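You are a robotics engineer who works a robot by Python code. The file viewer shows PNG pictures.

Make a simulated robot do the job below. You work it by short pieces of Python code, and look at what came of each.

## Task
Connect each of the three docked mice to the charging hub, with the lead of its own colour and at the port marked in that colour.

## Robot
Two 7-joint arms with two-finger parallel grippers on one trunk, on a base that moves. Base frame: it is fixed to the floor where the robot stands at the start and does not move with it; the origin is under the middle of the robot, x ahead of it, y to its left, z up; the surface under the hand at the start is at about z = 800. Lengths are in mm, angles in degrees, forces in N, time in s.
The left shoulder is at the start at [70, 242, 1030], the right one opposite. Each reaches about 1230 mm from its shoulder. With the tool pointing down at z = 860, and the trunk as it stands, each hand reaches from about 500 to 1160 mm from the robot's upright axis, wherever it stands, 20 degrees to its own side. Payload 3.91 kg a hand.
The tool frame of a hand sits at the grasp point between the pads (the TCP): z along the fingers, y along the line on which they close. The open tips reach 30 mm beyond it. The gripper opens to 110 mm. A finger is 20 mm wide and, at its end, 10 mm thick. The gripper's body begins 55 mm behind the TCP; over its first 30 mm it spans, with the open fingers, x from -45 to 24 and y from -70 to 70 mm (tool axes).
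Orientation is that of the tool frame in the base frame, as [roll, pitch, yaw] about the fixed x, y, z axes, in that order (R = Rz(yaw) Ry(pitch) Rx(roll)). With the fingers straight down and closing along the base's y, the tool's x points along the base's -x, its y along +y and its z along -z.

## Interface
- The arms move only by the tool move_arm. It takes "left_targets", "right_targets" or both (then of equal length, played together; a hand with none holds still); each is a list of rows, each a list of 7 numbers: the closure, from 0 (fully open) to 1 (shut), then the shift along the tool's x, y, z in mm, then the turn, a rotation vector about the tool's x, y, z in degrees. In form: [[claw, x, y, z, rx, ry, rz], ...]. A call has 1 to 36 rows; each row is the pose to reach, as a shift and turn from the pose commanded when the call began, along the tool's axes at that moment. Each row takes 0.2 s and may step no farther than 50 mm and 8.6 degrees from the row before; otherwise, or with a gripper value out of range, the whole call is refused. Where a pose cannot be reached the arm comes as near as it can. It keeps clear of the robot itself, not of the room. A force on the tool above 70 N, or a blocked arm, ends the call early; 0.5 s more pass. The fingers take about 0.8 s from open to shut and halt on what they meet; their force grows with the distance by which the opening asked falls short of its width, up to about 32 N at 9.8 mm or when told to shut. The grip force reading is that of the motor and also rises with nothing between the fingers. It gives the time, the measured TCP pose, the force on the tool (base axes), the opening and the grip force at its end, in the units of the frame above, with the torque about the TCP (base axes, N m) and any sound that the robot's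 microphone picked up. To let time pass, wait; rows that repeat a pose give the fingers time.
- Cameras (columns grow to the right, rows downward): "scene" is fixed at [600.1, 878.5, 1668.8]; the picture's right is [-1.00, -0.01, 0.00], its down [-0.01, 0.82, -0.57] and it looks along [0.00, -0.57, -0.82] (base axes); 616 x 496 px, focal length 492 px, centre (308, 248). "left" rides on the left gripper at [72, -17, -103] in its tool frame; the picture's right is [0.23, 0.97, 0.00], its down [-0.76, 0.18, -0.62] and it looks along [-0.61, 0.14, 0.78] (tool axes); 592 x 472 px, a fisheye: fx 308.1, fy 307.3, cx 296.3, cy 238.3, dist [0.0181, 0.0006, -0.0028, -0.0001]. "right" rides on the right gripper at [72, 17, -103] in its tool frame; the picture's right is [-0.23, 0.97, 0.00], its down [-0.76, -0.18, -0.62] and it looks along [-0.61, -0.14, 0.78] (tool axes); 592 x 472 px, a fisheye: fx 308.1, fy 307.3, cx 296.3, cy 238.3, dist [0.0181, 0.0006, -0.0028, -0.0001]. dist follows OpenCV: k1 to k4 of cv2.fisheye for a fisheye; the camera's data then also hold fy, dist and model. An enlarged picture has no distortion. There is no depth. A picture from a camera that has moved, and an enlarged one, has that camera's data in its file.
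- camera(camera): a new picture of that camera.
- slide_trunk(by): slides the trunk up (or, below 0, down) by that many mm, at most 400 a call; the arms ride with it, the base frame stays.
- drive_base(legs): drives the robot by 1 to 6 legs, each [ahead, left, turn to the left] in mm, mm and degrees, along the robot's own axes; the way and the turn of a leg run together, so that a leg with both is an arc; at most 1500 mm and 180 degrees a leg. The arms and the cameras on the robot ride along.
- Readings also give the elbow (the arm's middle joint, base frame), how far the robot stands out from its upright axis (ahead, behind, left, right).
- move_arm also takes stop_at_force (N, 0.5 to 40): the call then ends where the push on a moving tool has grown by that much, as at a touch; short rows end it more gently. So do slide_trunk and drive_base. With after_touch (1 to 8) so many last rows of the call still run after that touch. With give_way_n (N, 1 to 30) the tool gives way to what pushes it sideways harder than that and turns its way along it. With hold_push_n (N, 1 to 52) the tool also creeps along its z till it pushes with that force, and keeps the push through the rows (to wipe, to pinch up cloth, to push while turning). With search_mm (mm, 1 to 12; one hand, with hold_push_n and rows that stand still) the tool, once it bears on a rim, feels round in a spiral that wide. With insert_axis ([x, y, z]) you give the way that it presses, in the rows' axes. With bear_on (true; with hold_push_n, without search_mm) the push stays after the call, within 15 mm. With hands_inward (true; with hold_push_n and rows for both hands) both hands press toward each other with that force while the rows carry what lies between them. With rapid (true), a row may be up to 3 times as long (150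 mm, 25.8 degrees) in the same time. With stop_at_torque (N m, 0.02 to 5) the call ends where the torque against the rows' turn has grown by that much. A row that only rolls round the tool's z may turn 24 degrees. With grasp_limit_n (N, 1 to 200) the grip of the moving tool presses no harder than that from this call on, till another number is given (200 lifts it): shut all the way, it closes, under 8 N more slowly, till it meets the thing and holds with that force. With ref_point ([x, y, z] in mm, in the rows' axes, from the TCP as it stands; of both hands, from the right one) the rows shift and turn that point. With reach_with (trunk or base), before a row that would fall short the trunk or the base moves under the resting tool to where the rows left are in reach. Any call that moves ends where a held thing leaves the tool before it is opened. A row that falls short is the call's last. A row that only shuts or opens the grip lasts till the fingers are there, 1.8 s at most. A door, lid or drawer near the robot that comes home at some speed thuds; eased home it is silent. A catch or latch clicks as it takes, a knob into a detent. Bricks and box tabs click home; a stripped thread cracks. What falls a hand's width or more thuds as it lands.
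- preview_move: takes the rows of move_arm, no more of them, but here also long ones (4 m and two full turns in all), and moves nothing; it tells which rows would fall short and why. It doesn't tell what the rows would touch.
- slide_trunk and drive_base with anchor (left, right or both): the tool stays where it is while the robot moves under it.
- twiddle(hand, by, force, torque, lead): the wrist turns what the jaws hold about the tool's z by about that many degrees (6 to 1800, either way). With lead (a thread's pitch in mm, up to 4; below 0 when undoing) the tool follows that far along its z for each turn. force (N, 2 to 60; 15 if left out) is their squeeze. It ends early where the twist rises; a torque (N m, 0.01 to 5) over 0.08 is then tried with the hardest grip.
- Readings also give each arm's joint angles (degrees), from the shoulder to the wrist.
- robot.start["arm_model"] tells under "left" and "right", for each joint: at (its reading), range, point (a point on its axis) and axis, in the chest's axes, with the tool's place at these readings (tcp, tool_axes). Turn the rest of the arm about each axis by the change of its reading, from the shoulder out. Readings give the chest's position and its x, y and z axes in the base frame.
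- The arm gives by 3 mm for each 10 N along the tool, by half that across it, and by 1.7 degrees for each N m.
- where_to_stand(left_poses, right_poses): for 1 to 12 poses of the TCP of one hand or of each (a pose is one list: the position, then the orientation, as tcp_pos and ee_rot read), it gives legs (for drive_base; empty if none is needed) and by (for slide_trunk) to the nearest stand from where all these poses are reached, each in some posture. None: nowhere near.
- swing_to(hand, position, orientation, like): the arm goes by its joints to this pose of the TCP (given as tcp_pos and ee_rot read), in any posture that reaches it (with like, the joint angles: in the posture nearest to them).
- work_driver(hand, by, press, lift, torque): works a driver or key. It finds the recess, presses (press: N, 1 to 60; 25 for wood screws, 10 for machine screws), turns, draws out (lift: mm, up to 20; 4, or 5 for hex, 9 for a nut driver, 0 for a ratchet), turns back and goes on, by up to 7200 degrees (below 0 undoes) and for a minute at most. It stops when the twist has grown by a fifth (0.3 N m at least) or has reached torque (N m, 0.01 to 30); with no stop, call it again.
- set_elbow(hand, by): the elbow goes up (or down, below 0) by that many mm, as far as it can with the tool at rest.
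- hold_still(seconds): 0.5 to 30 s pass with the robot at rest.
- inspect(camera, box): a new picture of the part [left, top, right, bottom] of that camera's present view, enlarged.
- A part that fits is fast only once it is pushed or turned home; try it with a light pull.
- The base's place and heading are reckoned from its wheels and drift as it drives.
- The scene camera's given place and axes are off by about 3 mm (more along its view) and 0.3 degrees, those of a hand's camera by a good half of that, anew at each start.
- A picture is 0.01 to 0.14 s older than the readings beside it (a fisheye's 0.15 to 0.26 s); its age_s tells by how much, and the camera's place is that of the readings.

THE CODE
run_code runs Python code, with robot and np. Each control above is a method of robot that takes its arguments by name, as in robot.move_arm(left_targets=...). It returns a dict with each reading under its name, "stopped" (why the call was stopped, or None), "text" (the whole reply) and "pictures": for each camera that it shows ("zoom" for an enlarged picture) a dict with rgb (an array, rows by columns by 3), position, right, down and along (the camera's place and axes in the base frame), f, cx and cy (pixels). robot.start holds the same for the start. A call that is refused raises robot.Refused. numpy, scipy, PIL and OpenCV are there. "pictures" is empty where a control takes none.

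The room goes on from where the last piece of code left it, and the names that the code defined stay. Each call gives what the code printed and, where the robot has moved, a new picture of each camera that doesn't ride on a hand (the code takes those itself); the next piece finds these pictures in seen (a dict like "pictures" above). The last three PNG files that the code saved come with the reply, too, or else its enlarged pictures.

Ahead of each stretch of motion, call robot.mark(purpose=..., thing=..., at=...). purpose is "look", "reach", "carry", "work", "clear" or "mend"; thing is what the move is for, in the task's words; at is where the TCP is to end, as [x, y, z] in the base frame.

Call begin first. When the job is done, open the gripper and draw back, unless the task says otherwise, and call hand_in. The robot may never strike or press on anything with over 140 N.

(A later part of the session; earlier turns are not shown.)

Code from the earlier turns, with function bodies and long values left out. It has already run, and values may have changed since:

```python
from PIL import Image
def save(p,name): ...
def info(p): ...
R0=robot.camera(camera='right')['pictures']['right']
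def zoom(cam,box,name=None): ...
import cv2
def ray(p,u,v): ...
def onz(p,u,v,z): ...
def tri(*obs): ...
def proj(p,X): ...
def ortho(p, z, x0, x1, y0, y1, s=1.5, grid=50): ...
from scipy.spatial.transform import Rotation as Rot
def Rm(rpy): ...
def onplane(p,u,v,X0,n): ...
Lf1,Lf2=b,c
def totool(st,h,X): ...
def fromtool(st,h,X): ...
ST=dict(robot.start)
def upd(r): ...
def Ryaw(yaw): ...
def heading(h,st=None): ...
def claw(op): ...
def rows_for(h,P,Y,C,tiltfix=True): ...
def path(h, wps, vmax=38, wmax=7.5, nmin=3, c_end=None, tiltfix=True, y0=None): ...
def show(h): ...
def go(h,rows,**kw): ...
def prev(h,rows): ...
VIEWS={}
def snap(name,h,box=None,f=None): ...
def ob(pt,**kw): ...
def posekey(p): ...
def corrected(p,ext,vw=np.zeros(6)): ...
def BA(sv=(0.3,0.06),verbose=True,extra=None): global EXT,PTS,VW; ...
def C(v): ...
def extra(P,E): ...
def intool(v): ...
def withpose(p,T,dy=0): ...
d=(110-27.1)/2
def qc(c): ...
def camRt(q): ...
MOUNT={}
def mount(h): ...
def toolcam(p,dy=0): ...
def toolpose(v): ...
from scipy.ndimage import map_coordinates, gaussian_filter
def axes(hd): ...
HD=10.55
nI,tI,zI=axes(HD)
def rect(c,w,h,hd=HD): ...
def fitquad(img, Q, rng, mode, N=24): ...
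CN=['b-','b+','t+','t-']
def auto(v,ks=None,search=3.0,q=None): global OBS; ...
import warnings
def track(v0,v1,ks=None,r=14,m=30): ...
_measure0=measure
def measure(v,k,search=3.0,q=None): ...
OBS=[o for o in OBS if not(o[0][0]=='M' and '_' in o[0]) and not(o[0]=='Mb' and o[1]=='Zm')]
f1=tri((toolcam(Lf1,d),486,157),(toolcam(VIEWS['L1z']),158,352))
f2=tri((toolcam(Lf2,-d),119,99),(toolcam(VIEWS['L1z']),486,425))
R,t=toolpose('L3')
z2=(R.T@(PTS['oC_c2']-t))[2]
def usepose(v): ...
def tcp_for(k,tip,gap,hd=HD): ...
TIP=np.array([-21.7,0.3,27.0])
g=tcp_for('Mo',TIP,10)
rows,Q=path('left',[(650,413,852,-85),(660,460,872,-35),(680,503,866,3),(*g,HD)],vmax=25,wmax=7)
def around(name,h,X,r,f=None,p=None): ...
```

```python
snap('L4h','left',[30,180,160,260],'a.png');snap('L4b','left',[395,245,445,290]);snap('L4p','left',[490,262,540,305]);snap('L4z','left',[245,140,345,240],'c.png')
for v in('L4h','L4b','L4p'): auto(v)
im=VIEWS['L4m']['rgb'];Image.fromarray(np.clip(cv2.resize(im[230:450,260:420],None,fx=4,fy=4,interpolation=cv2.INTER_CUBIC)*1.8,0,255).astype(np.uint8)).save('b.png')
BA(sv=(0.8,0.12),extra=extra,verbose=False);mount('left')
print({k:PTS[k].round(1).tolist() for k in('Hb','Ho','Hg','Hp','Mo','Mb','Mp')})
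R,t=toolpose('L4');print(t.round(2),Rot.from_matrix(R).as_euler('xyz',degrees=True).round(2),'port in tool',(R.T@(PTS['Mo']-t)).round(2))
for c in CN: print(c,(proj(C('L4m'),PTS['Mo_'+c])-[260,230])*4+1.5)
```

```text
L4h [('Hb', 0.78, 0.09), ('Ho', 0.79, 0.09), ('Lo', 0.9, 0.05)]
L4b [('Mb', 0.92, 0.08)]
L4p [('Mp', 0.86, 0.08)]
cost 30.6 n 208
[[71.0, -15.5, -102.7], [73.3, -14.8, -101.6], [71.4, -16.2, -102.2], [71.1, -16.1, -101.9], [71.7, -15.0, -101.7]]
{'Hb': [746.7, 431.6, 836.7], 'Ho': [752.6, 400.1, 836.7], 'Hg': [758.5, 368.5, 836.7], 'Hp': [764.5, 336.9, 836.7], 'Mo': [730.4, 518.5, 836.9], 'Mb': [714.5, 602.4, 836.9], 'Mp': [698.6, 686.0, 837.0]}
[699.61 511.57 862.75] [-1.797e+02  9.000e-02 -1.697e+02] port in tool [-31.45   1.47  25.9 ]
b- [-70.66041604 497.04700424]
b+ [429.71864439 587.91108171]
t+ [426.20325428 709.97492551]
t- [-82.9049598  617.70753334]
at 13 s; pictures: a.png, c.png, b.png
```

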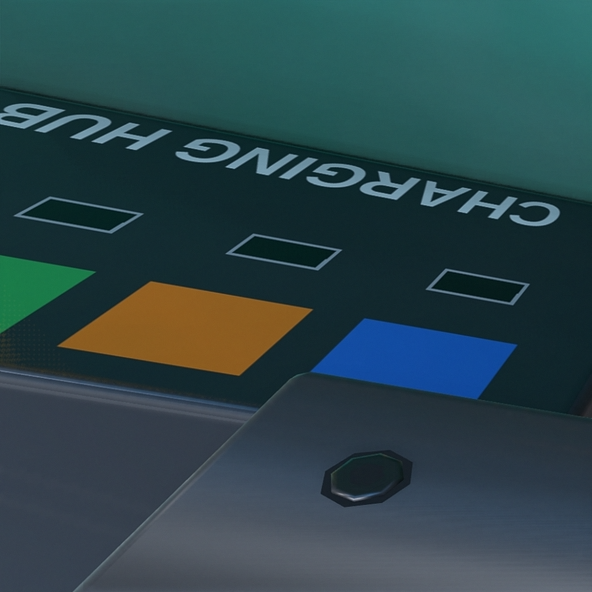

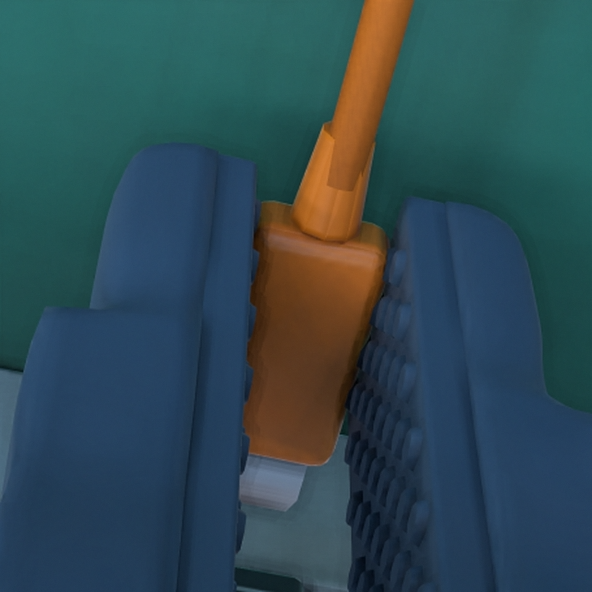

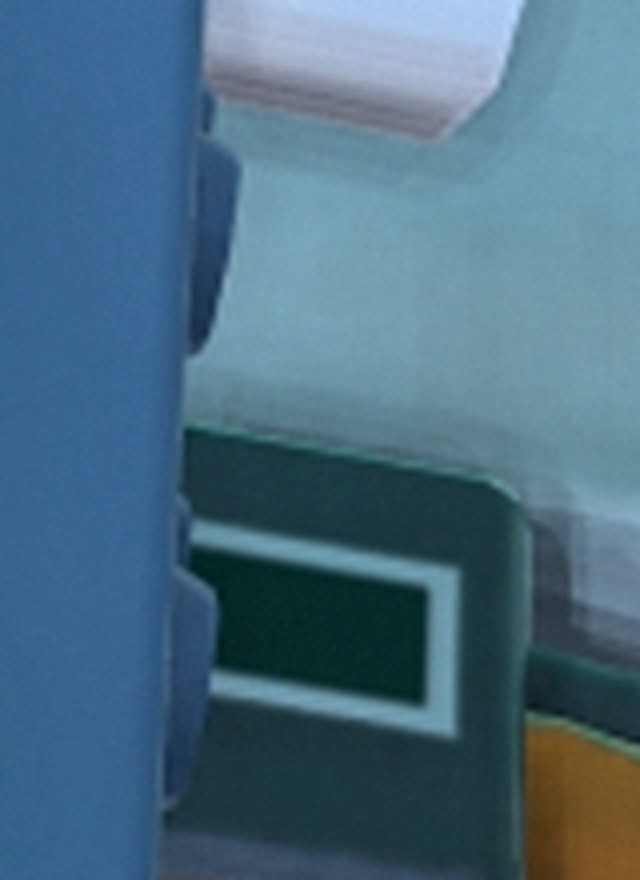

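```python
Am=MOUNT['left'][0];MOUNT['left']=(Am,np.array([71.0,-16.0,-102.2]))
f1=tri((toolcam(Lf1,d),486,157),(toolcam(VIEWS['L1z']),158,352));f2=tri((toolcam(Lf2,-d),119,99),(toolcam(VIEWS['L1z']),486,425));print(f1,f2)
R,t=toolpose('L3');print([(k,(R.T@(PTS[k]-t)).round(2)) for k in('oCt','oCr','oC_c1','oC_c2')])
za=(R.T@(PTS['oCr']-t))[2]
print('free metal root',[onz(toolcam(VIEWS['L2z']),u,v,za+.3-1.25).round(2) for u,v in((218,440),(305,457),(209,486),(297,490),(286,501))])
print('held',[onz(toolcam(VIEWS['L4z']),u,v,za-1.25).round(2) for u,v in((305,466),(297,500),(286,511))])
print('held relief',[onz(toolcam(VIEWS['L4z']),u,v,za).round(2) for u,v in((324,124),(375,143),(292,214),(363,226))])
R,t=toolpose('L4');print('port in tool',(R.T@(PTS['Mo']-t)).round(2),'axis',(R.T@nI).round(4))
print(np.degrees(np.arctan2(*( -(PTS['Mp']-PTS['Mo'])[0],(PTS['Mp']-PTS['Mo'])[1]))))
for k in('Mo','Mb','Mp'): print(k,[np.round([(PTS[k+'_'+c]-PTS[k])@a for a in(nI,tI,zI)],2).tolist() for c in CN])
```

```text
(array([ 10. , -14.2,  29.9]), [0.1, 0.1]) (array([10. , 14.7, 29.4]), [0.1, 0.1])
[('oCt', array([-20.68,   0.42,  27.08])), ('oCr', array([15.79,  0.3 , 27.01])), ('oC_c1', array([-19.61,  -3.55,  25.6 ])), ('oC_c2', array([-19.26,   3.47,  25.23]))]
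free metal root [array([-14.74,  -4.02,  26.06]), array([-14.74,   3.87,  26.06]), array([-19.8 ,  -3.82,  26.06]), array([-18.41,   3.99,  26.06]), array([-19.83,   3.3 ,  26.06])]
held [array([-15.48,   4.04,  25.76]), array([-19.28,   4.19,  25.76]), array([-20.71,   3.5 ,  25.76])]
held relief [array([15.66, -1.76, 27.01]), array([15.04,  2.53, 27.01]), array([ 7.57, -2.46, 27.01]), array([ 7.85,  3.4 , 27.01])]
port in tool [-32.14   0.96  25.72] axis [-1.      0.0044  0.0015]
10.730749945873077
Mo [[0.1, -4.78, -1.91], [-0.04, 4.82, -1.76], [-0.02, 4.82, 1.81], [0.07, -4.79, 1.71]]
Mb [[0.04, -4.8, -1.81], [-0.12, 4.7, -1.65], [-0.09, 4.76, 1.87], [-0.04, -4.85, 1.85]]
Mp [[0.04, -4.76, -1.82], [-0.03, 4.76, -1.75], [-0.04, 4.81, 1.86], [0.02, -4.73, 1.74]]
at 13 s; pictures: none, as the robot has not moved
```

```python
go('left',[[1,-3.5,0.5,-0.9,0,0,0],[1,-7,0.75,-1.3,0,0,0],[1,-8.5,0.75,-1.3,0,0,0],[1,-8.5,0.75,-1.3,0,0,0]])
def locate(name,h,ks=None,search=3.0,ba=True):
    p=snap(name,h);q=corrected(p,EXT[h]);n=0
    for k in ks or ['Hb','Ho','Hg','Hp','Mo','Mb','Mp']:
        X=PTS[k]+(zI*13 if k[0]=='H' else 0)
        if (X-q['position'])@q['along']<20: continue
        c=proj(q,X)
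        if not(8<c[0]<584 and 8<c[1]<464): continue
        r=max(22,308/np.linalg.norm(X-q['position'])*(23 if k[0]=='H' else 12))
        v=name+k;snap(v,h,[max(0,c[0]-r),max(0,c[1]-r),min(591,c[0]+r),min(471,c[1]+r)])
        n+=len(auto(v,[k]+(['L'+k[1]] if k[0]=='H' else []),search))
    if ba: BA(sv=(0.8,0.12),extra=extra,verbose=False)
    R,t=toolpose(name);print('tool',t.round(2),Rot.from_matrix(R).as_euler('xyz',degrees=True).round(2),'n',n)
    return R,t
R,t=locate('L5','left')
print('port in tool',(R.T@(PTS['Mo']-t)).round(2),'axis',(R.T@nI).round(4))
def tipview(name,h,f,tip,r=22,gain=1.6):
    c=proj(toolcam(VIEWS[name]),tip);p=snap(name+'t',h,[c[0]-r,c[1]-r,c[0]+r,c[1]+r])
    Image.fromarray(np.clip(p['rgb']*gain,0,255).astype(np.uint8)).save(f);return p
tipview('L5','left','a.png',[-21,0,27])
```

```text
t 13.9 stopped None left [707.2, 514.3, 863.9] [-179.5, 0.2, -169.4] hd 10.60 F [-1.0, 0.4, -0.3] T [0.02, 0.0, -0.02] open 10.9 31.8 
   q [-32.3, 127.9, 13.2, 106.5, 116.8, -59.3, 35.2] elbow [279.7, 663.4, 1298.6]
    ["left joints allow a turn about the tool's z of: [210.0, -150.0]"]
L5Hb [('Hb', 0.81, 0.17), ('Lb', 0.96, 0.03)]
L5Ho [('Ho', 0.76, 0.13), ('Lo', 0.88, 0.03)]
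L5Hg [('Hg', 0.76, 0.12)]
L5Mo []
L5Mb [('Mb', 0.92, 0.07)]
L5Mp [('Mp', 0.85, 0.07)]
cost 32.9 n 241
tool [706.61 515.58 864.47] [-179.56    0.24 -169.32] n 7
port in tool [-23.8   -1.27  27.9 ] axis [-1.     -0.0022  0.0042]
at 14 s; pictures: scene, a.png
```

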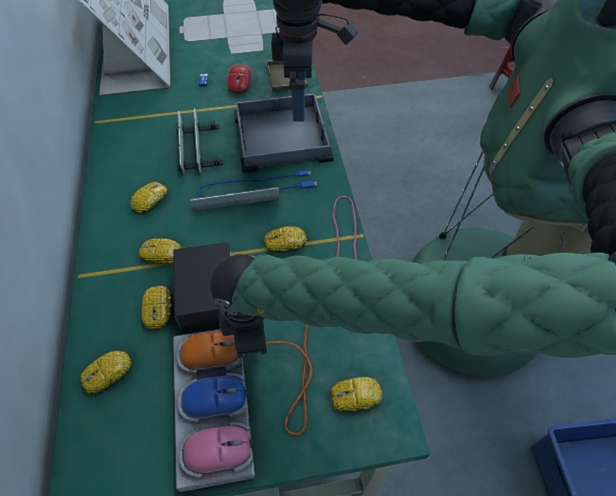

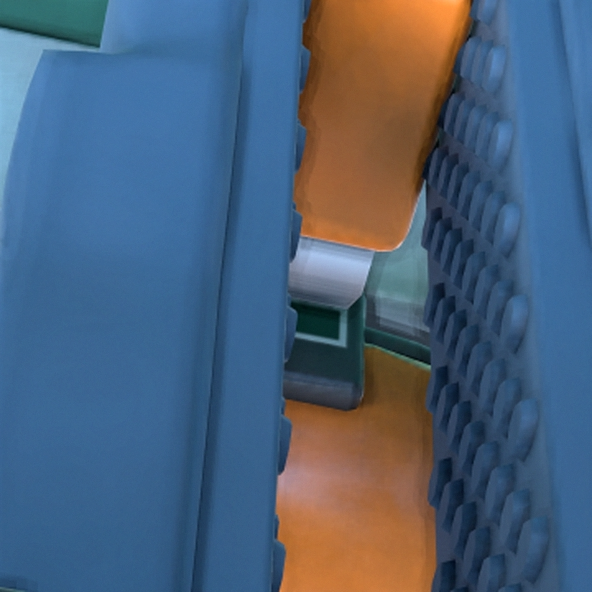

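```python
go('left',[[1,-0.7,-1.4,0.8,0,0,0]]*2)
R,t=locate('L6','left')
print('port in tool',(R.T@(PTS['Mo']-t)).round(2),'axis',(R.T@nI).round(4))
tipview('L6','left','a.png',[-21,0,27])
```

```text
t 14.4 stopped None left [708.1, 512.8, 863.9] [-179.5, 0.3, -169.4] hd 10.60 F [-1.2, 1.5, 2.0] T [0.04, -0.03, 0.0] open 10.9 31.8 
   q [-32.5, 128.0, 13.4, 106.4, 116.8, -59.2, 35.3] elbow [281.9, 663.4, 1299.8]
    ["left joints allow a turn about the tool's z of: [210.0, -150.0]"]
L6Hb [('Hb', 0.82, 0.17), ('Lb', 0.97, 0.04)]
L6Ho [('Lo', 0.9, 0.03)]
L6Hg []
L6Mo []
L6Mb [('Mb', 0.92, 0.06)]
L6Mp [('Mp', 0.86, 0.06)]
cost 35.3 n 264
tool [708.32 515.08 863.84] [-179.56    0.28 -169.36] n 5
port in tool [-22.32  -0.74  27.43] axis [-1.     -0.0016  0.0049]
at 14 s; pictures: scene, a.png
```

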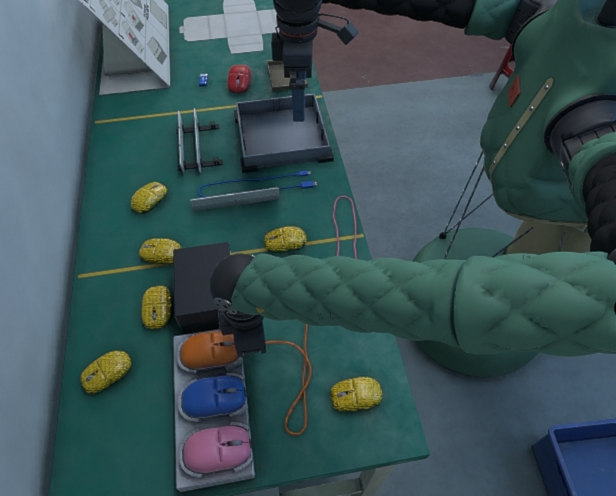

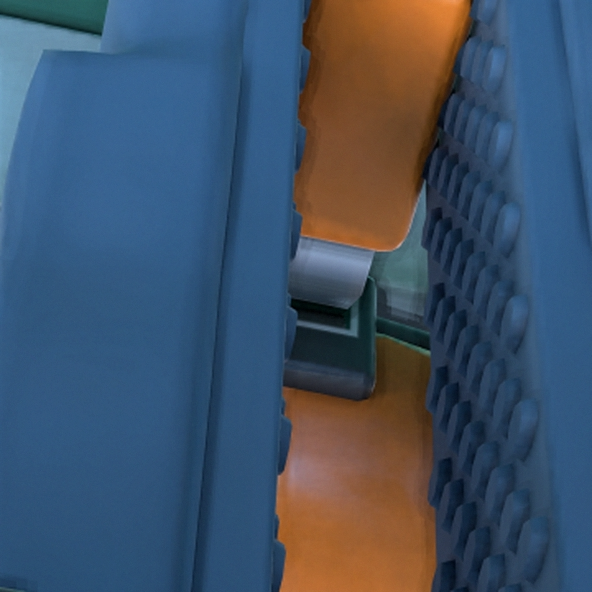

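```python
r=upd(robot.hold_still(seconds=0.5));show('left')
R,t=locate('L7','left')
print('port in tool',(R.T@(PTS['Mo']-t)).round(2),'axis',(R.T@nI).round(4))
p=tipview('L7','left','a.png',[-21,0,27],r=12,gain=2)
```

```text
t 14.9 stopped None left [708.2, 512.7, 863.9] [-179.5, 0.3, -169.4] hd 10.60 F [-0.9, 0.3, 2.7] T [0.02, -0.03, 0.01] open 10.9 32.1 
   q [-32.5, 128.0, 13.4, 106.4, 116.8, -59.1, 35.3] elbow [281.9, 663.4, 1299.8]
L7Hb [('Hb', 0.81, 0.17), ('Lb', 0.98, 0.03)]
L7Ho [('Lo', 0.91, 0.03)]
L7Hg [('Hg', 0.74, 0.12)]
L7Mo []
L7Mb [('Mb', 0.92, 0.06)]
L7Mp [('Mp', 0.83, 0.09)]
cost 1060.9 n 292
tool [708.6  514.52 863.12] [-179.47    0.4  -169.38] n 6
port in tool [-22.16  -0.05  27.61] axis [-1.     -0.0011  0.007 ]
at 15 s; pictures: scene, a.png
```

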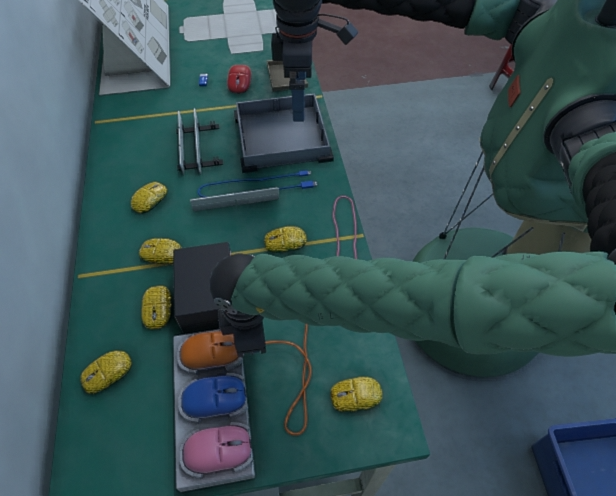

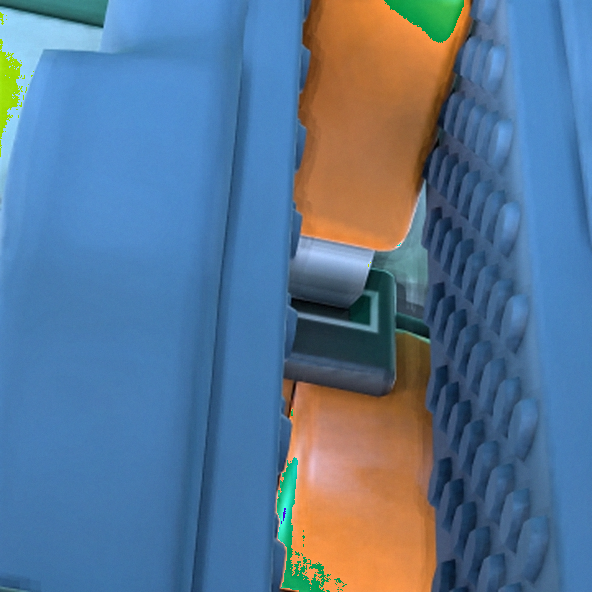

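```python
import re
def vkey(name):
    m=re.match(r'([LR]\d+)',name)
    return m.group(1) if m else None
for nm,p in VIEWS.items():
    if p['cam']!='scene': p['key']=vkey(nm) or ('L0' if p['cam']=='left' else 'R0')
def posekey(p): return (p['cam'],p.get('key'))
_snap=snap
def snap(name,h,box=None,f=None):
    p=_snap(name,h,box,f)
    if h!='scene': p['key']=vkey(name)
    return p
BA(sv=(0.8,0.12),extra=extra,verbose=False)
for v in('L4','L5','L6','L7'):
    R,t=toolpose(v);print(v,t.round(2),Rot.from_matrix(R).as_euler('xyz',degrees=True).round(2),'port in tool',(R.T@(PTS['Mo']-t)).round(2))
print([proj(C('L7t'),PTS['Mo_'+c]).round(1) for c in CN])
def crop(p,f,c=(296,296),r=110,k=3,gain=1.6):
    im=p['rgb'][c[1]-r:c[1]+r,c[0]-r:c[0]+r].astype(float);Image.fromarray(np.clip(cv2.resize(im,None,fx=k,fy=k,interpolation=cv2.INTER_CUBIC)*gain,0,255).astype(np.uint8)).save(f)
crop(VIEWS['L7t'],'a.png',(340,300))
s=zoom('scene',[225,320,275,370],'b.png')
c=proj(corrected(R0,EXT['right']),PTS['Mo']);print(c)
s=zoom('right',[c[0]-20,c[1]-20,min(591,c[0]+20),c[1]+20],'c.png')
```

```text
cost 36.4 n 292
L4 [699.   511.67 862.23] [-1.7972e+02  4.0000e-02 -1.6972e+02] port in tool [-32.03   0.92  25.68]
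L5 [706.65 515.26 864.33] [-179.56    0.22 -169.34] port in tool [-23.76  -1.32  27.86]
L6 [708.19 515.   863.84] [-179.56    0.27 -169.37] port in tool [-22.28  -0.76  27.38]
L7 [709.13 513.81 863.74] [-179.59    0.32 -169.36] port in tool [-21.55   0.56  27.28]
[array([242.5, 270.7]), array([371.2, 295.7]), array([370.7, 325.3]), array([239.7, 299.7])]
[563.65927167 131.78859983]
at 15 s; pictures: a.png, b.png, c.png
```

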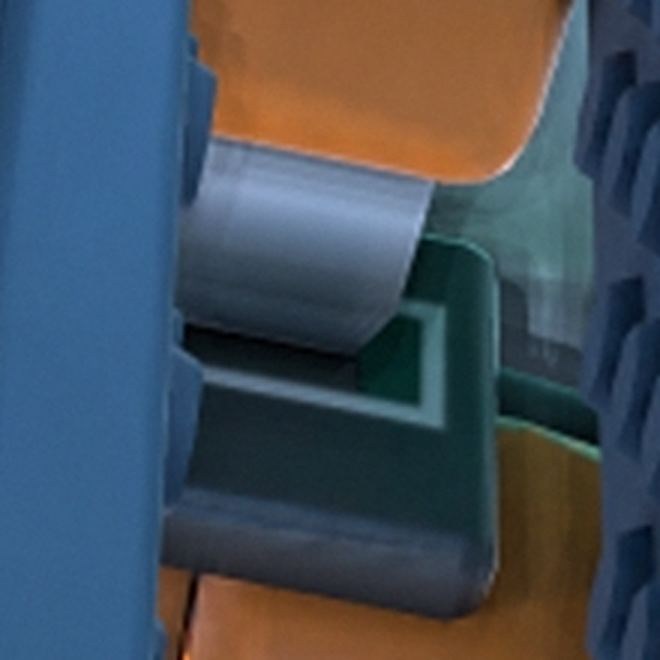

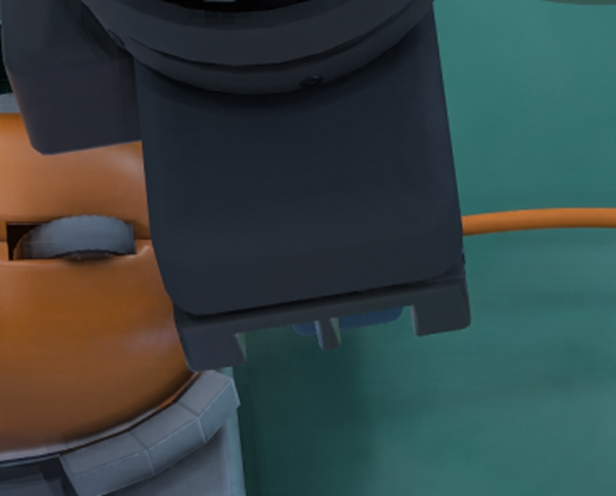

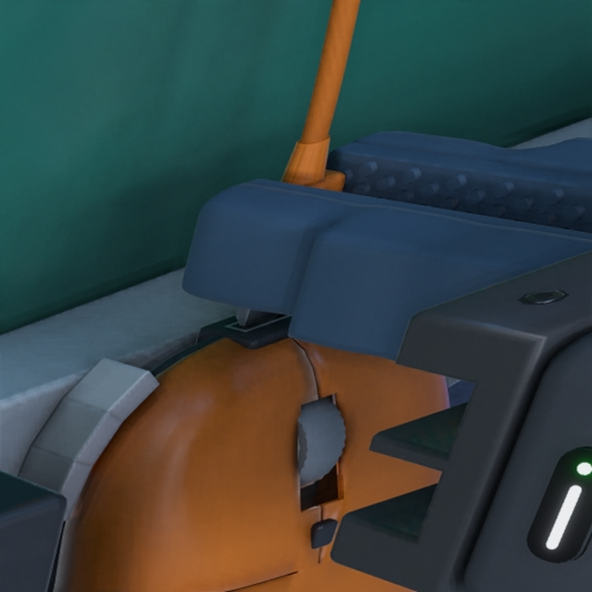

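```python
robot.mark(purpose='work',thing='press the orange plug home in the orange mouse',at=(toolpose('L7')[1]+nI*7).round(1).tolist())
rows=[[1,-x,0.2,-0.4,0,0,0] for x in (1,2,3.2,4.4,5.6,6.8,8)]
go('left',rows+[rows[-1]]*3,stop_at_force=14)
R,t=locate('L8','left')
print('port in tool',(R.T@(PTS['Mo']-t)).round(2),'axis',(R.T@nI).round(4))
p=tipview('L8','left','a.png',[-21,0,27]);s=zoom('right',[c[0]-20,c[1]-20,min(591,c[0]+20),c[1]+20],'c.png')
```

```text
t 17.1 stopped None left [713.8, 514.2, 865.1] [-179.7, -0.3, -169.4] hd 10.60 F [-7.9, -1.6, 1.5] T [0.0, 0.16, -0.03] open 10.8 31.3 
   q [-33.4, 128.3, 14.1, 105.3, 117.5, -59.7, 34.6] elbow [289.7, 660.8, 1295.7]
    ["left joints allow a turn about the tool's z of: [210.0, -150.0]", 'heard: snap']
L8Hb [('Hb', 0.78, 0.16), ('Lb', 0.97, 0.03)]
L8Ho [('Ho', 0.84, 0.12), ('Lo', 0.9, 0.03)]
L8Hg []
L8Mo []
L8Mb [('Mb', 0.9, 0.05)]
L8Mp [('Mp', 0.8, 0.07)]
cost 38.1 n 320
tool [714.7  514.94 864.03] [-1.7959e+02 -1.6000e-01 -1.6933e+02] n 6
port in tool [-15.94   0.6   27.34] axis [-1.     -0.0021 -0.0029]
at 17 s; pictures: scene, a.png, c.png
```

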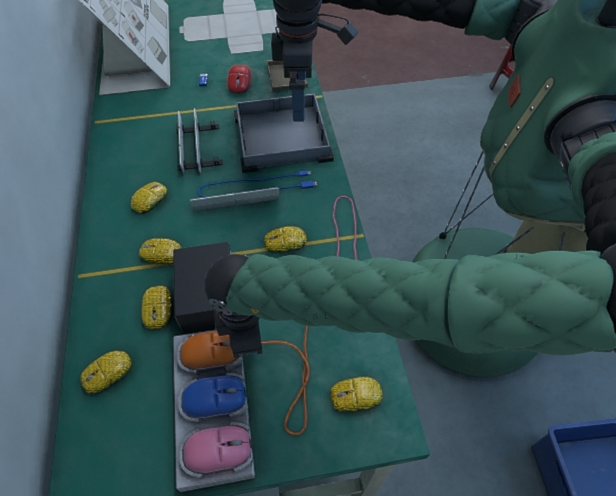

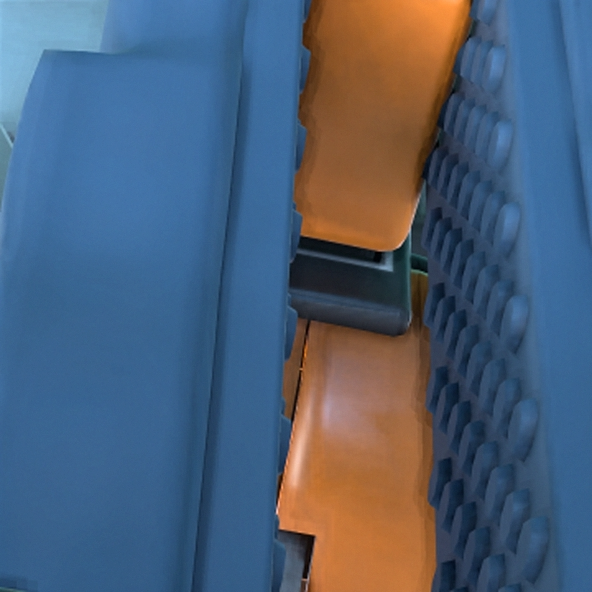

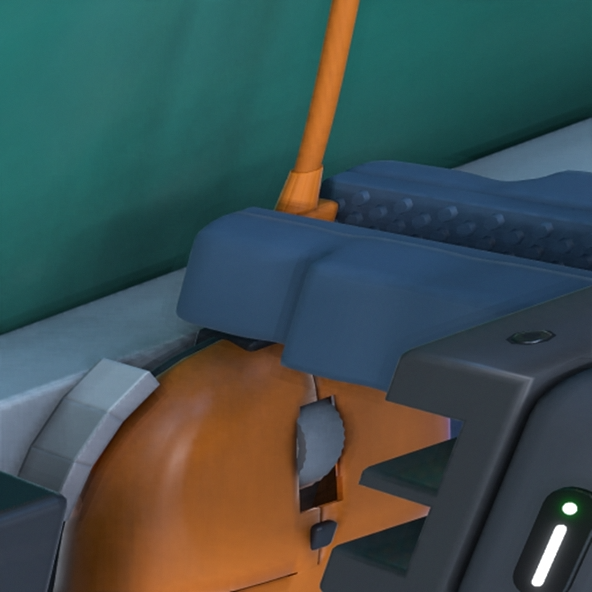

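```python
go('left',[[1,-0.8,0,0,0,0,0],[1,-1.6,0,0,0,0,0],[1,-1.6,0,0,0,0,0],[1,-1.6,0,0,0,0,0],[1,-1.6,0,0,0,0,0]],stop_at_force=10)
R,t=locate('L9','left')
print('port in tool',(R.T@(PTS['Mo']-t)).round(2))
p=tipview('L9','left','a.png',[-21,0,27])
```

```text
t 18.3 stopped None left [716.3, 515.1, 863.7] [-179.7, -0.3, -169.4] hd 10.60 F [-8.2, -1.9, 1.3] T [-0.05, 0.24, -0.01] open 10.8 32.4 
   q [-33.6, 128.3, 14.2, 105.0, 117.7, -59.8, 34.4] elbow [287.3, 661.6, 1297.4]
    ["left joints allow a turn about the tool's z of: [210.0, -150.0]"]
L9Hb [('Hb', 0.79, 0.16), ('Lb', 0.97, 0.04)]
L9Ho [('Lo', 0.91, 0.03)]
L9Hg [('Hg', 0.72, 0.11)]
L9Mo []
L9Mb [('Mb', 0.92, 0.06)]
L9Mp [('Mp', 0.81, 0.08)]
cost 39.4 n 348
tool [716.24 515.16 864.08] [-179.54   -0.22 -169.37] n 6
port in tool [-14.35   0.63  27.34]
at 18 s; pictures: scene, a.png
```

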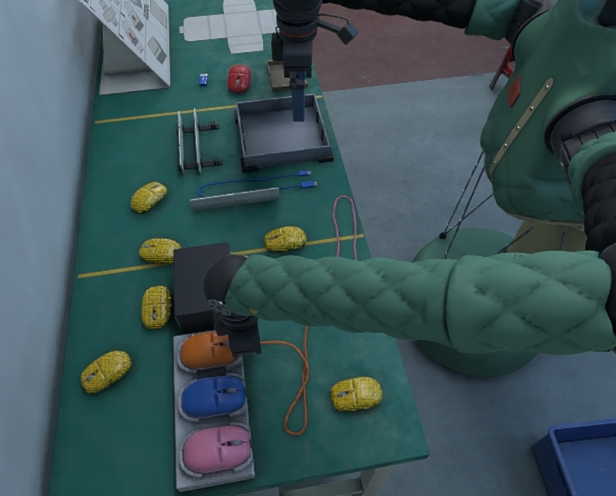

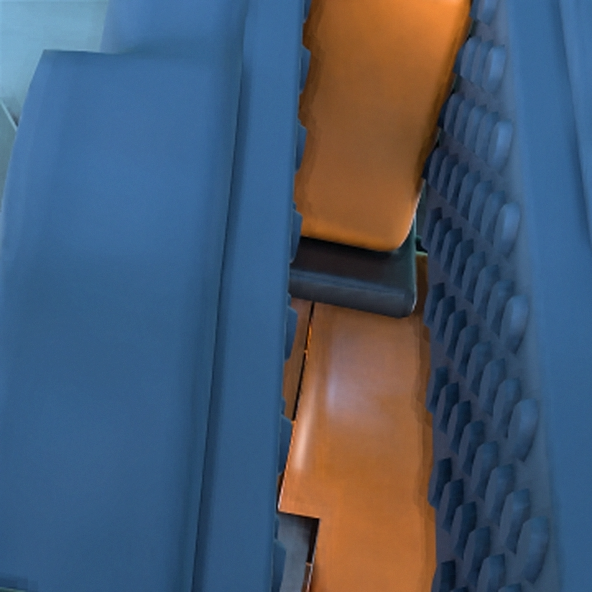

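```python
go('left',[[1,-0.9,0,0,0,0,0]]+[[1,-1.8,0,0,0,0,0]]*4,stop_at_force=10)
R,t=locate('L10','left')
print('port in tool',(R.T@(PTS['Mo']-t)).round(2))
p=tipview('L10','left','a.png',[-21,0,27])
```

```text
t 19.5 stopped None left [716.7, 515.1, 863.8] [-179.8, -0.8, -169.5] hd 10.50 F [-14.0, -2.8, 2.2] T [-0.07, 0.31, 0.03] open 10.8 32.6 
   q [-33.8, 129.2, 13.7, 104.7, 118.7, -59.6, 33.8] elbow [291.6, 657.6, 1301.2]
    ["left joints allow a turn about the tool's z of: [210.0, -150.0]"]
L10Hb [('Hb', 0.77, 0.16), ('Lb', 0.97, 0.04)]
L10Ho [('Lo', 0.91, 0.03)]
L10Hg []
L10Mo []
L10Mb [('Mb', 0.91, 0.05)]
L10Mp [('Mp', 0.81, 0.08)]
cost 40.1 n 371
tool [716.64 515.13 864.23] [-179.81   -0.7  -169.36] n 5
port in tool [-14.19   0.58  27.35]
at 20 s; pictures: scene, a.png
```

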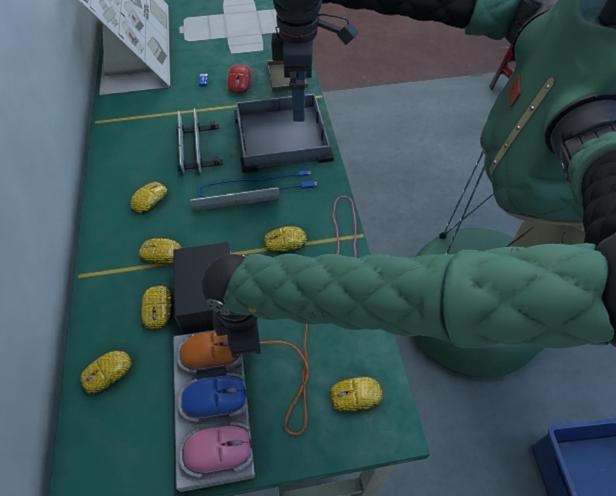

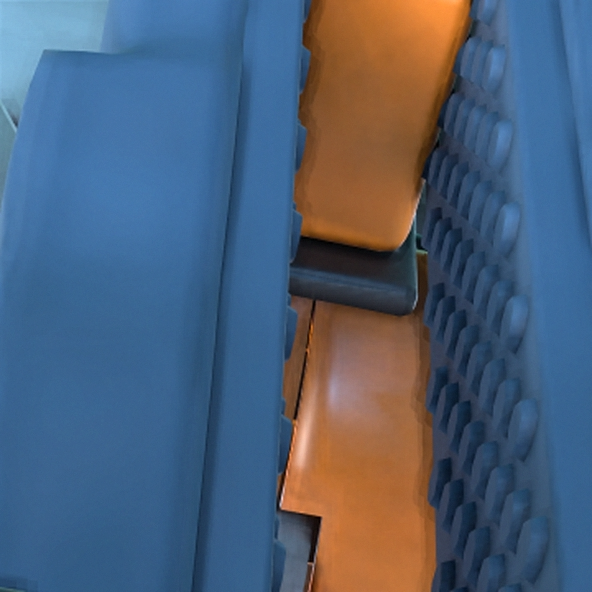

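```python
go('left',[[1,2.4,0,0,0,0,0]]+[[1,4.8,0,0,0,0,0]]*4)
R,t=locate('L11','left')
print('port in tool',(R.T@(PTS['Mo']-t)).round(2))
p=tipview('L11','left','a.png',[-21,0,27])
s=snap('R1o','right',[470,0,560,100],'b.png');s['key']='R0'
```

```text
t 20.6 stopped None left [715.8, 514.8, 863.6] [-179.8, 0.1, -169.4] hd 10.60 F [1.0, 1.0, 1.6] T [0.03, -0.04, 0.05] open 10.8 32.5 
   q [-33.0, 129.0, 13.2, 105.5, 117.8, -58.8, 34.6] elbow [288.6, 656.0, 1301.2]
    ["left joints allow a turn about the tool's z of: [210.0, -150.0]"]
L11Hb [('Hb', 0.79, 0.17), ('Lb', 0.97, 0.04)]
L11Ho [('Ho', 0.86, 0.13), ('Lo', 0.9, 0.04)]
L11Hg []
L11Mo []
L11Mb [('Mb', 0.9, 0.07)]
L11Mp [('Mp', 0.8, 0.09)]
cost 41.7 n 399
tool [715.83 514.79 863.96] [-179.81    0.2  -169.32] n 6
port in tool [-14.5    0.78  27.28]
at 21 s; pictures: scene, a.png, b.png
```

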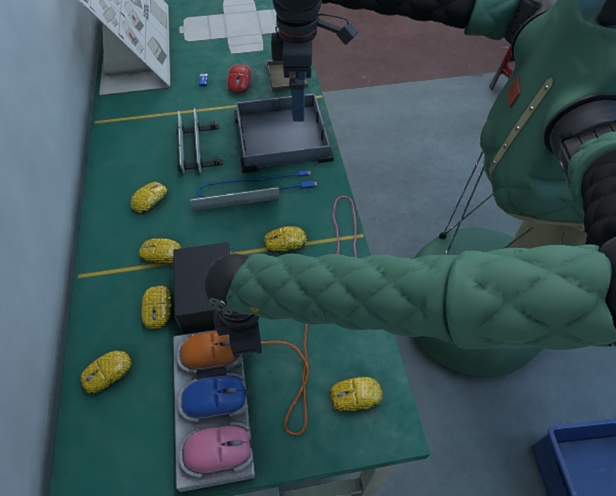

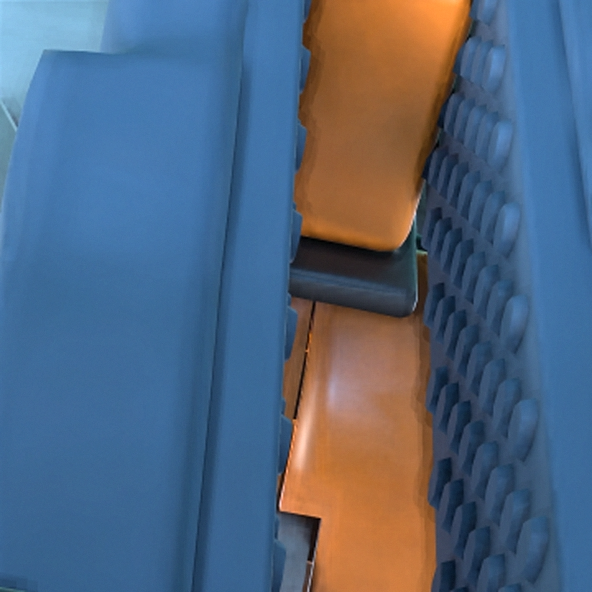

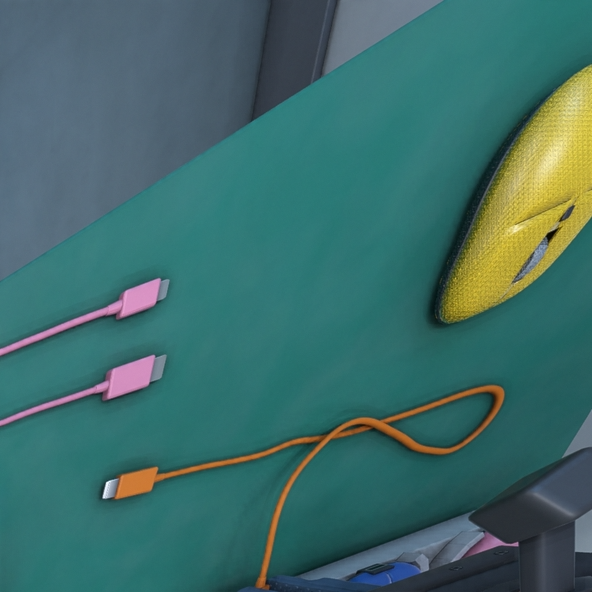

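```python
go('left',[[1,0.7,0,0,0,0,0]]*3)
p=tipview('L11','left','a.png',[-21,0,27])
print({k:PTS[k].round(1).tolist() for k in('oAr','oCr','pAr','pCr','pA_c1','pA_c2','pA_c3','pC_c1','pC_c3')})
print(proj(C('R1o'),PTS['oAr']))
Image.fromarray(VIEWS['L1a']['rgb']).save('b.png')
```

```text
t 21.3 stopped None left [714.6, 514.3, 864.0] [-179.9, 0.2, -169.3] hd 10.70 F [2.8, 0.8, -0.1] T [0.01, -0.07, 0.03] open 10.8 31.9 
   q [-32.9, 129.0, 13.2, 105.6, 117.6, -58.8, 34.7] elbow [289.5, 655.9, 1301.7]
    ["left joints allow a turn about the tool's z of: [210.0, -150.0]"]
{'oAr': [611.8, 428.0, 804.5], 'oCr': [650.0, 427.1, 803.8], 'pAr': [546.1, 361.2, 804.4], 'pCr': [508.2, 360.3, 803.5], 'pA_c1': [539.2, 404.6, 806.3], 'pA_c2': [551.0, 404.8, 806.5], 'pA_c3': [551.0, 397.8, 806.1], 'pC_c1': [503.2, 395.2, 804.6], 'pC_c3': [511.2, 390.9, 804.4]}
[162.72939573 476.80083764]
at 21 s; pictures: scene, a.png, b.png
```

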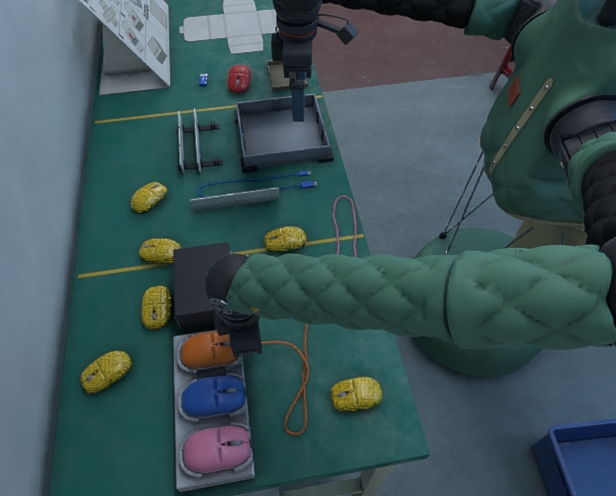

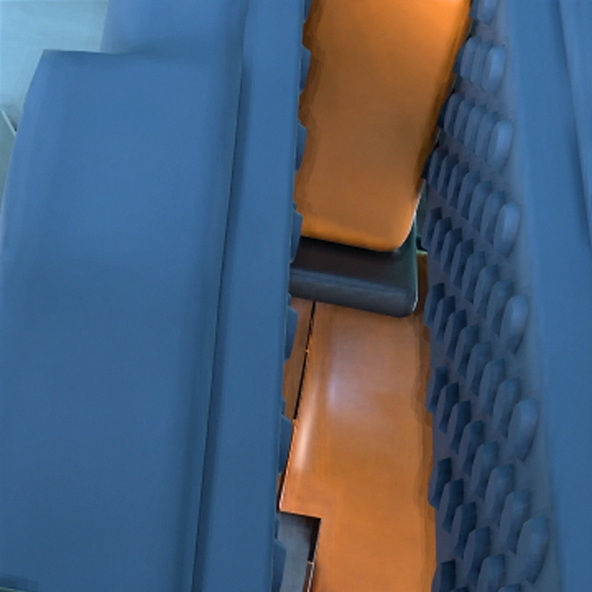

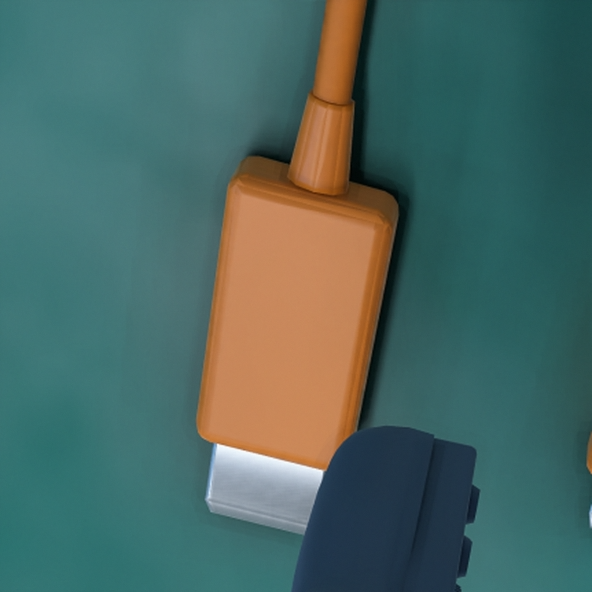

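```python
q=C('L1a')
e=[onz(q,u,v,808.3) for u,v in((240,195),(210,425),(379,222),(345,430),(270,459))];print(np.round(e,1))
hdA=np.mean([np.degrees(np.arctan2(*(e[1]-e[0])[1::-1])),np.degrees(np.arctan2(*(e[3]-e[2])[1::-1]))]);print(hdA)
cA=(e[0]+e[2])/2+axes(hdA)[0]*12.3;print(cA)
robot.mark(purpose='clear',thing='small plug of the orange lead',at=[712,514,890])
go('left',[[claw(21),0,0,0,0,0,0]])
robot.mark(purpose='reach',thing='large plug of the orange lead',at=[cA[0],cA[1],831])
t0=np.array(ST['left_tcp_pos'])
rows,Q=path('left',[(t0[0]-2,t0[1]-.4,t0[2]+16,HD),(690,490,895,-10),(630,425,880,-70),(cA[0],cA[1],852,hdA)],vmax=28,c_end=claw(32))
for r in rows[:3]: r[0]=claw(21)
print(len(rows));go('left',rows);upd(robot.hold_still(seconds=0.5))
R,t=locate('L12','left')
save(VIEWS['L12'],'a.png');around('L12z','left',[cA[0],cA[1],805],50,'b.png',p=VIEWS['L12'])
```

```text
[[605.1 418.9 808.3]
 [604.5 395.1 808.3]
 [618.2 419.5 808.3]
 [618.  397.8 808.3]
 [610.9 392.8 808.3]]
-91.01615749099955
[611.45059334 406.85906551 808.3       ]
t 21.9 stopped None left [714.5, 514.2, 863.9] [-179.8, 0.2, -169.3] hd 10.70 F [0.1, -0.2, -0.8] T [-0.02, -0.02, 0.0] open 20.5 0.0 
   q [-33.0, 129.0, 13.2, 105.5, 117.7, -58.8, 34.6] elbow [289.5, 655.9, 1301.7]
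    ["left joints allow a turn about the tool's z of: [210.0, -150.0]"]
17
t 25.7 stopped None left [611.2, 407.3, 852.7] [-179.8, 0.1, 89.1] hd -90.90 F [0.0, 0.2, 0.0] T [-0.01, 0.01, 0.0] open 31.9 0.0 
   q [-33.2, 120.0, 23.2, 123.8, 104.0, -65.3, -45.7] elbow [250.9, 702.8, 1246.5]
    ["left joints allow a turn about the tool's z of: [120.0, -230.0]"]
L12Hb [('Hb', 0.94, 0.19), ('Lb', 0.96, 0.06)]
L12Ho [('Ho', 0.94, 0.17), ('Lo', 0.91, 0.03)]
L12Hg [('Hg', 0.94, 0.15)]
L12Hp []
cost 43.2 n 422
tool [610.7  407.3  852.41] [-179.76    0.19   89.07] n 5
at 26 s; pictures: scene, a.png, b.png
```

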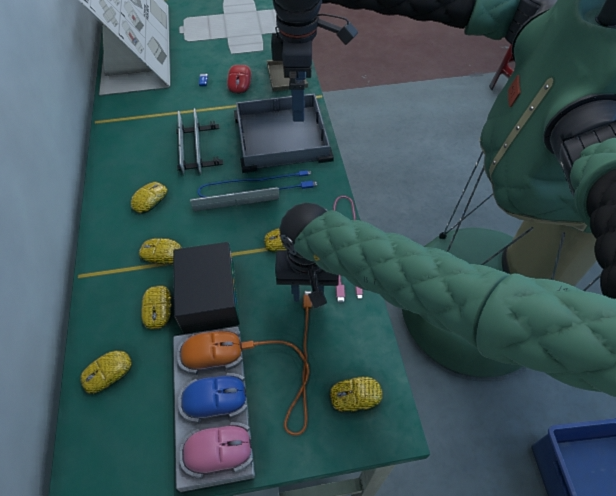

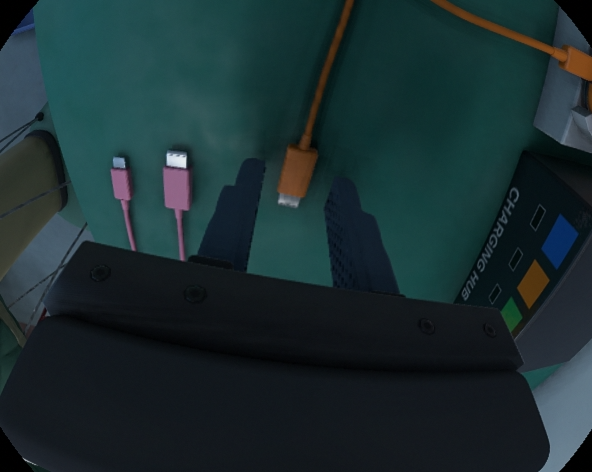

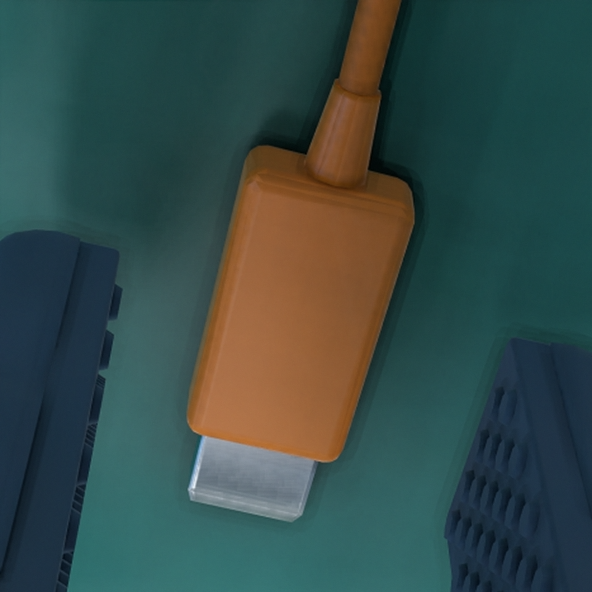

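```python
q=C('L12z')
m=[onz(q,u,v,z) for u,v,z in((189,487,806.7),(304,510,806.7),(191,501,805.9),(294,521,805.9),(360,88,804.6),(264,443,808.3))];print(np.round(m,2))
tipA=(m[2]+m[3])/2;tipA[2]=804.6;dirA=tipA-m[4];hdA=np.degrees(np.arctan2(dirA[1],dirA[0]));print(tipA,np.linalg.norm(dirA),hdA)
usepose('L12')
g=tipA-Ryaw(hdA)@np.array([-23.5,0.3,26.8]);print(g)
rows,Q=path('left',[(*g,hdA)],vmax=10)
go('left',rows+[rows[-1]]);go('left',[[1,0,0,0,0,0,0]])
R,t=locate('L13','left');snap('L13z','left',[245,140,345,240],'b.png')
print('tip in tool if unmoved',(R.T@(tipA-t)).round(2))
```

```text
[[604.6  386.25 806.7 ]
 [616.61 386.09 806.7 ]
 [605.15 384.13 805.9 ]
 [616.   384.05 805.9 ]
 [612.18 428.66 804.6 ]
 [610.84 393.86 808.3 ]]
[610.57284589 384.08777979 804.6       ] 44.59800560826521 -92.06861961697528
[611.12130633 407.58329407 831.4       ]
t 27.7 stopped None left [611.5, 406.2, 831.0] [179.8, -0.2, 88.2] hd -91.80 F [0.2, 0.5, -0.6] T [0.01, 0.0, 0.02] open 31.9 0.1 
   q [-35.2, 120.4, 22.7, 123.9, 101.9, -63.3, -45.5] elbow [264.3, 700.6, 1245.3]
    ["left joints allow a turn about the tool's z of: [120.0, -230.0]"]
t 28.5 stopped None left [611.7, 406.2, 831.3] [179.9, -0.2, 87.8] hd -92.20 F [0.2, 0.9, -0.3] T [0.03, -0.01, 0.03] open 14.9 32.0 
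   q [-35.2, 120.4, 22.7, 123.9, 102.0, -63.3, -45.9] elbow [261.1, 701.1, 1243.7]
    ["left joints allow a turn about the tool's z of: [120.0, -230.0]"]
L13Hb [('Hb', 0.95, 0.24)]
L13Ho [('Ho', 0.95, 0.15), ('Lo', 0.89, 0.04)]
L13Hg [('Hg', 0.85, 0.28)]
L13Hp []
cost 45.8 n 441
tool [611.81 407.58 831.71] [ 1.7996e+02 -1.0000e-01  8.7720e+01] n 4
tip in tool if unmoved [-23.57  -0.32  27.06]
at 29 s; pictures: scene, b.png
```

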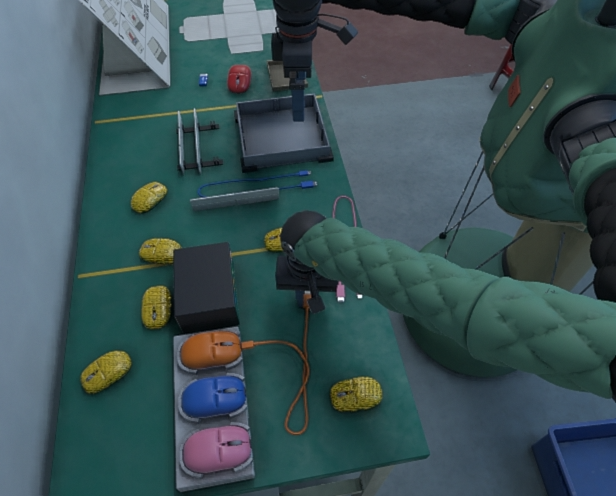

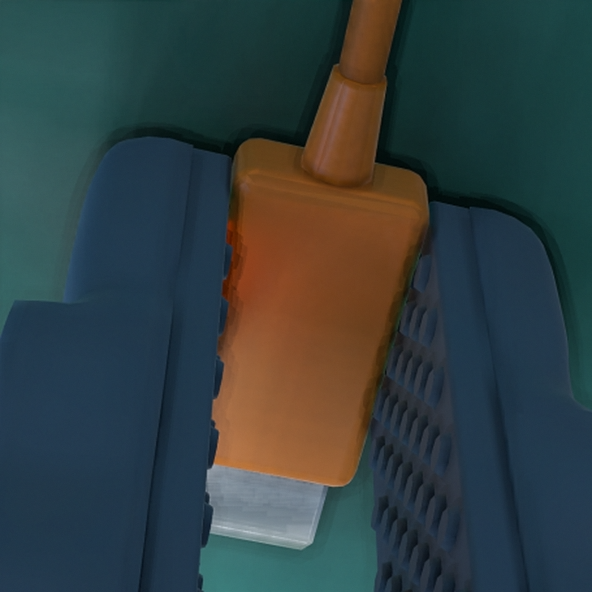

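```python
tc=toolcam(VIEWS['L13z'])
print([onz(tc,u,v,z).round(2) for u,v,z in((304,548,25.76),(315,537,24.96),(328,486,24.9),(361,75,27.06))])
TIP=np.array([-23.7,0.4,27.2])
usepose('L13');g=tcp_for('Ho',TIP,5);print(g)
robot.mark(purpose='carry',thing='large plug of the orange lead to the orange port of the hub',at=tcp_for('Ho',TIP,-9).round(1).tolist())
rows,Q=path('left',[(616,406,850,-85),(655,394,868,-35),(700,390.5,865,4),(*g,HD)],vmax=25,wmax=7.5)
print(len(rows));go('left',rows);upd(robot.hold_still(seconds=0.5));show('left')
R,t=locate('L14','left')
print('port in tool',(R.T@(PTS['Ho']-t)).round(2),'axis',(R.T@nI).round(4))
p=tipview('L14','left','a.png',TIP);save(VIEWS['L14'],'b.png');print([proj(C('L14t'),PTS['Ho_'+c]).round(1) for c in CN])
```

```text
[array([-24.45,   6.06,  25.76]), array([-22.39,   6.61,  24.96]), array([-16.54,   6.4 ,  24.9 ]), array([20.16,  0.08, 27.06])]
[724.29014371 394.04014228 863.99089741]
16
t 32.1 stopped None left [724.3, 393.4, 864.4] [-179.8, 0.4, -169.4] hd 10.60 F [0.5, -0.5, 1.3] T [0.02, 0.01, 0.0] open 14.8 32.6 
   q [-38.8, 135.0, 22.3, 109.8, 117.0, -56.9, 46.7] elbow [342.3, 615.6, 1315.1]
    ["left joints allow a turn about the tool's z of: [220.0, -130.0]"]
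t 32.6 stopped None left [724.4, 393.3, 864.7] [-179.8, 0.4, -169.5] hd 10.50 F [1.1, -0.6, -0.6] T [0.03, 0.02, 0.0] open 14.8 31.9 
   q [-38.7, 135.0, 22.3, 109.8, 117.0, -56.9, 46.6] elbow [342.3, 615.6, 1315.1]
L14Hb []
L14Ho []
L14Hg [('Hg', 0.69, 0.09)]
L14Hp [('Hp', 0.84, 0.21), ('Lp', 0.99, 0.06)]
L14Mo []
L14Mb [('Mb', 0.85, 0.05)]
cost 58.4 n 463
tool [723.9  393.68 864.15] [-179.69    0.48 -169.46] n 4
port in tool [-28.84   0.55  27.93] axis [-1.0e+00  2.0e-04  8.4e-03]
[array([196. , 304.8]), array([378.6, 339.6]), array([375.5, 392.1]), array([189.9, 357.4])]
at 33 s; pictures: scene, a.png, b.png
```

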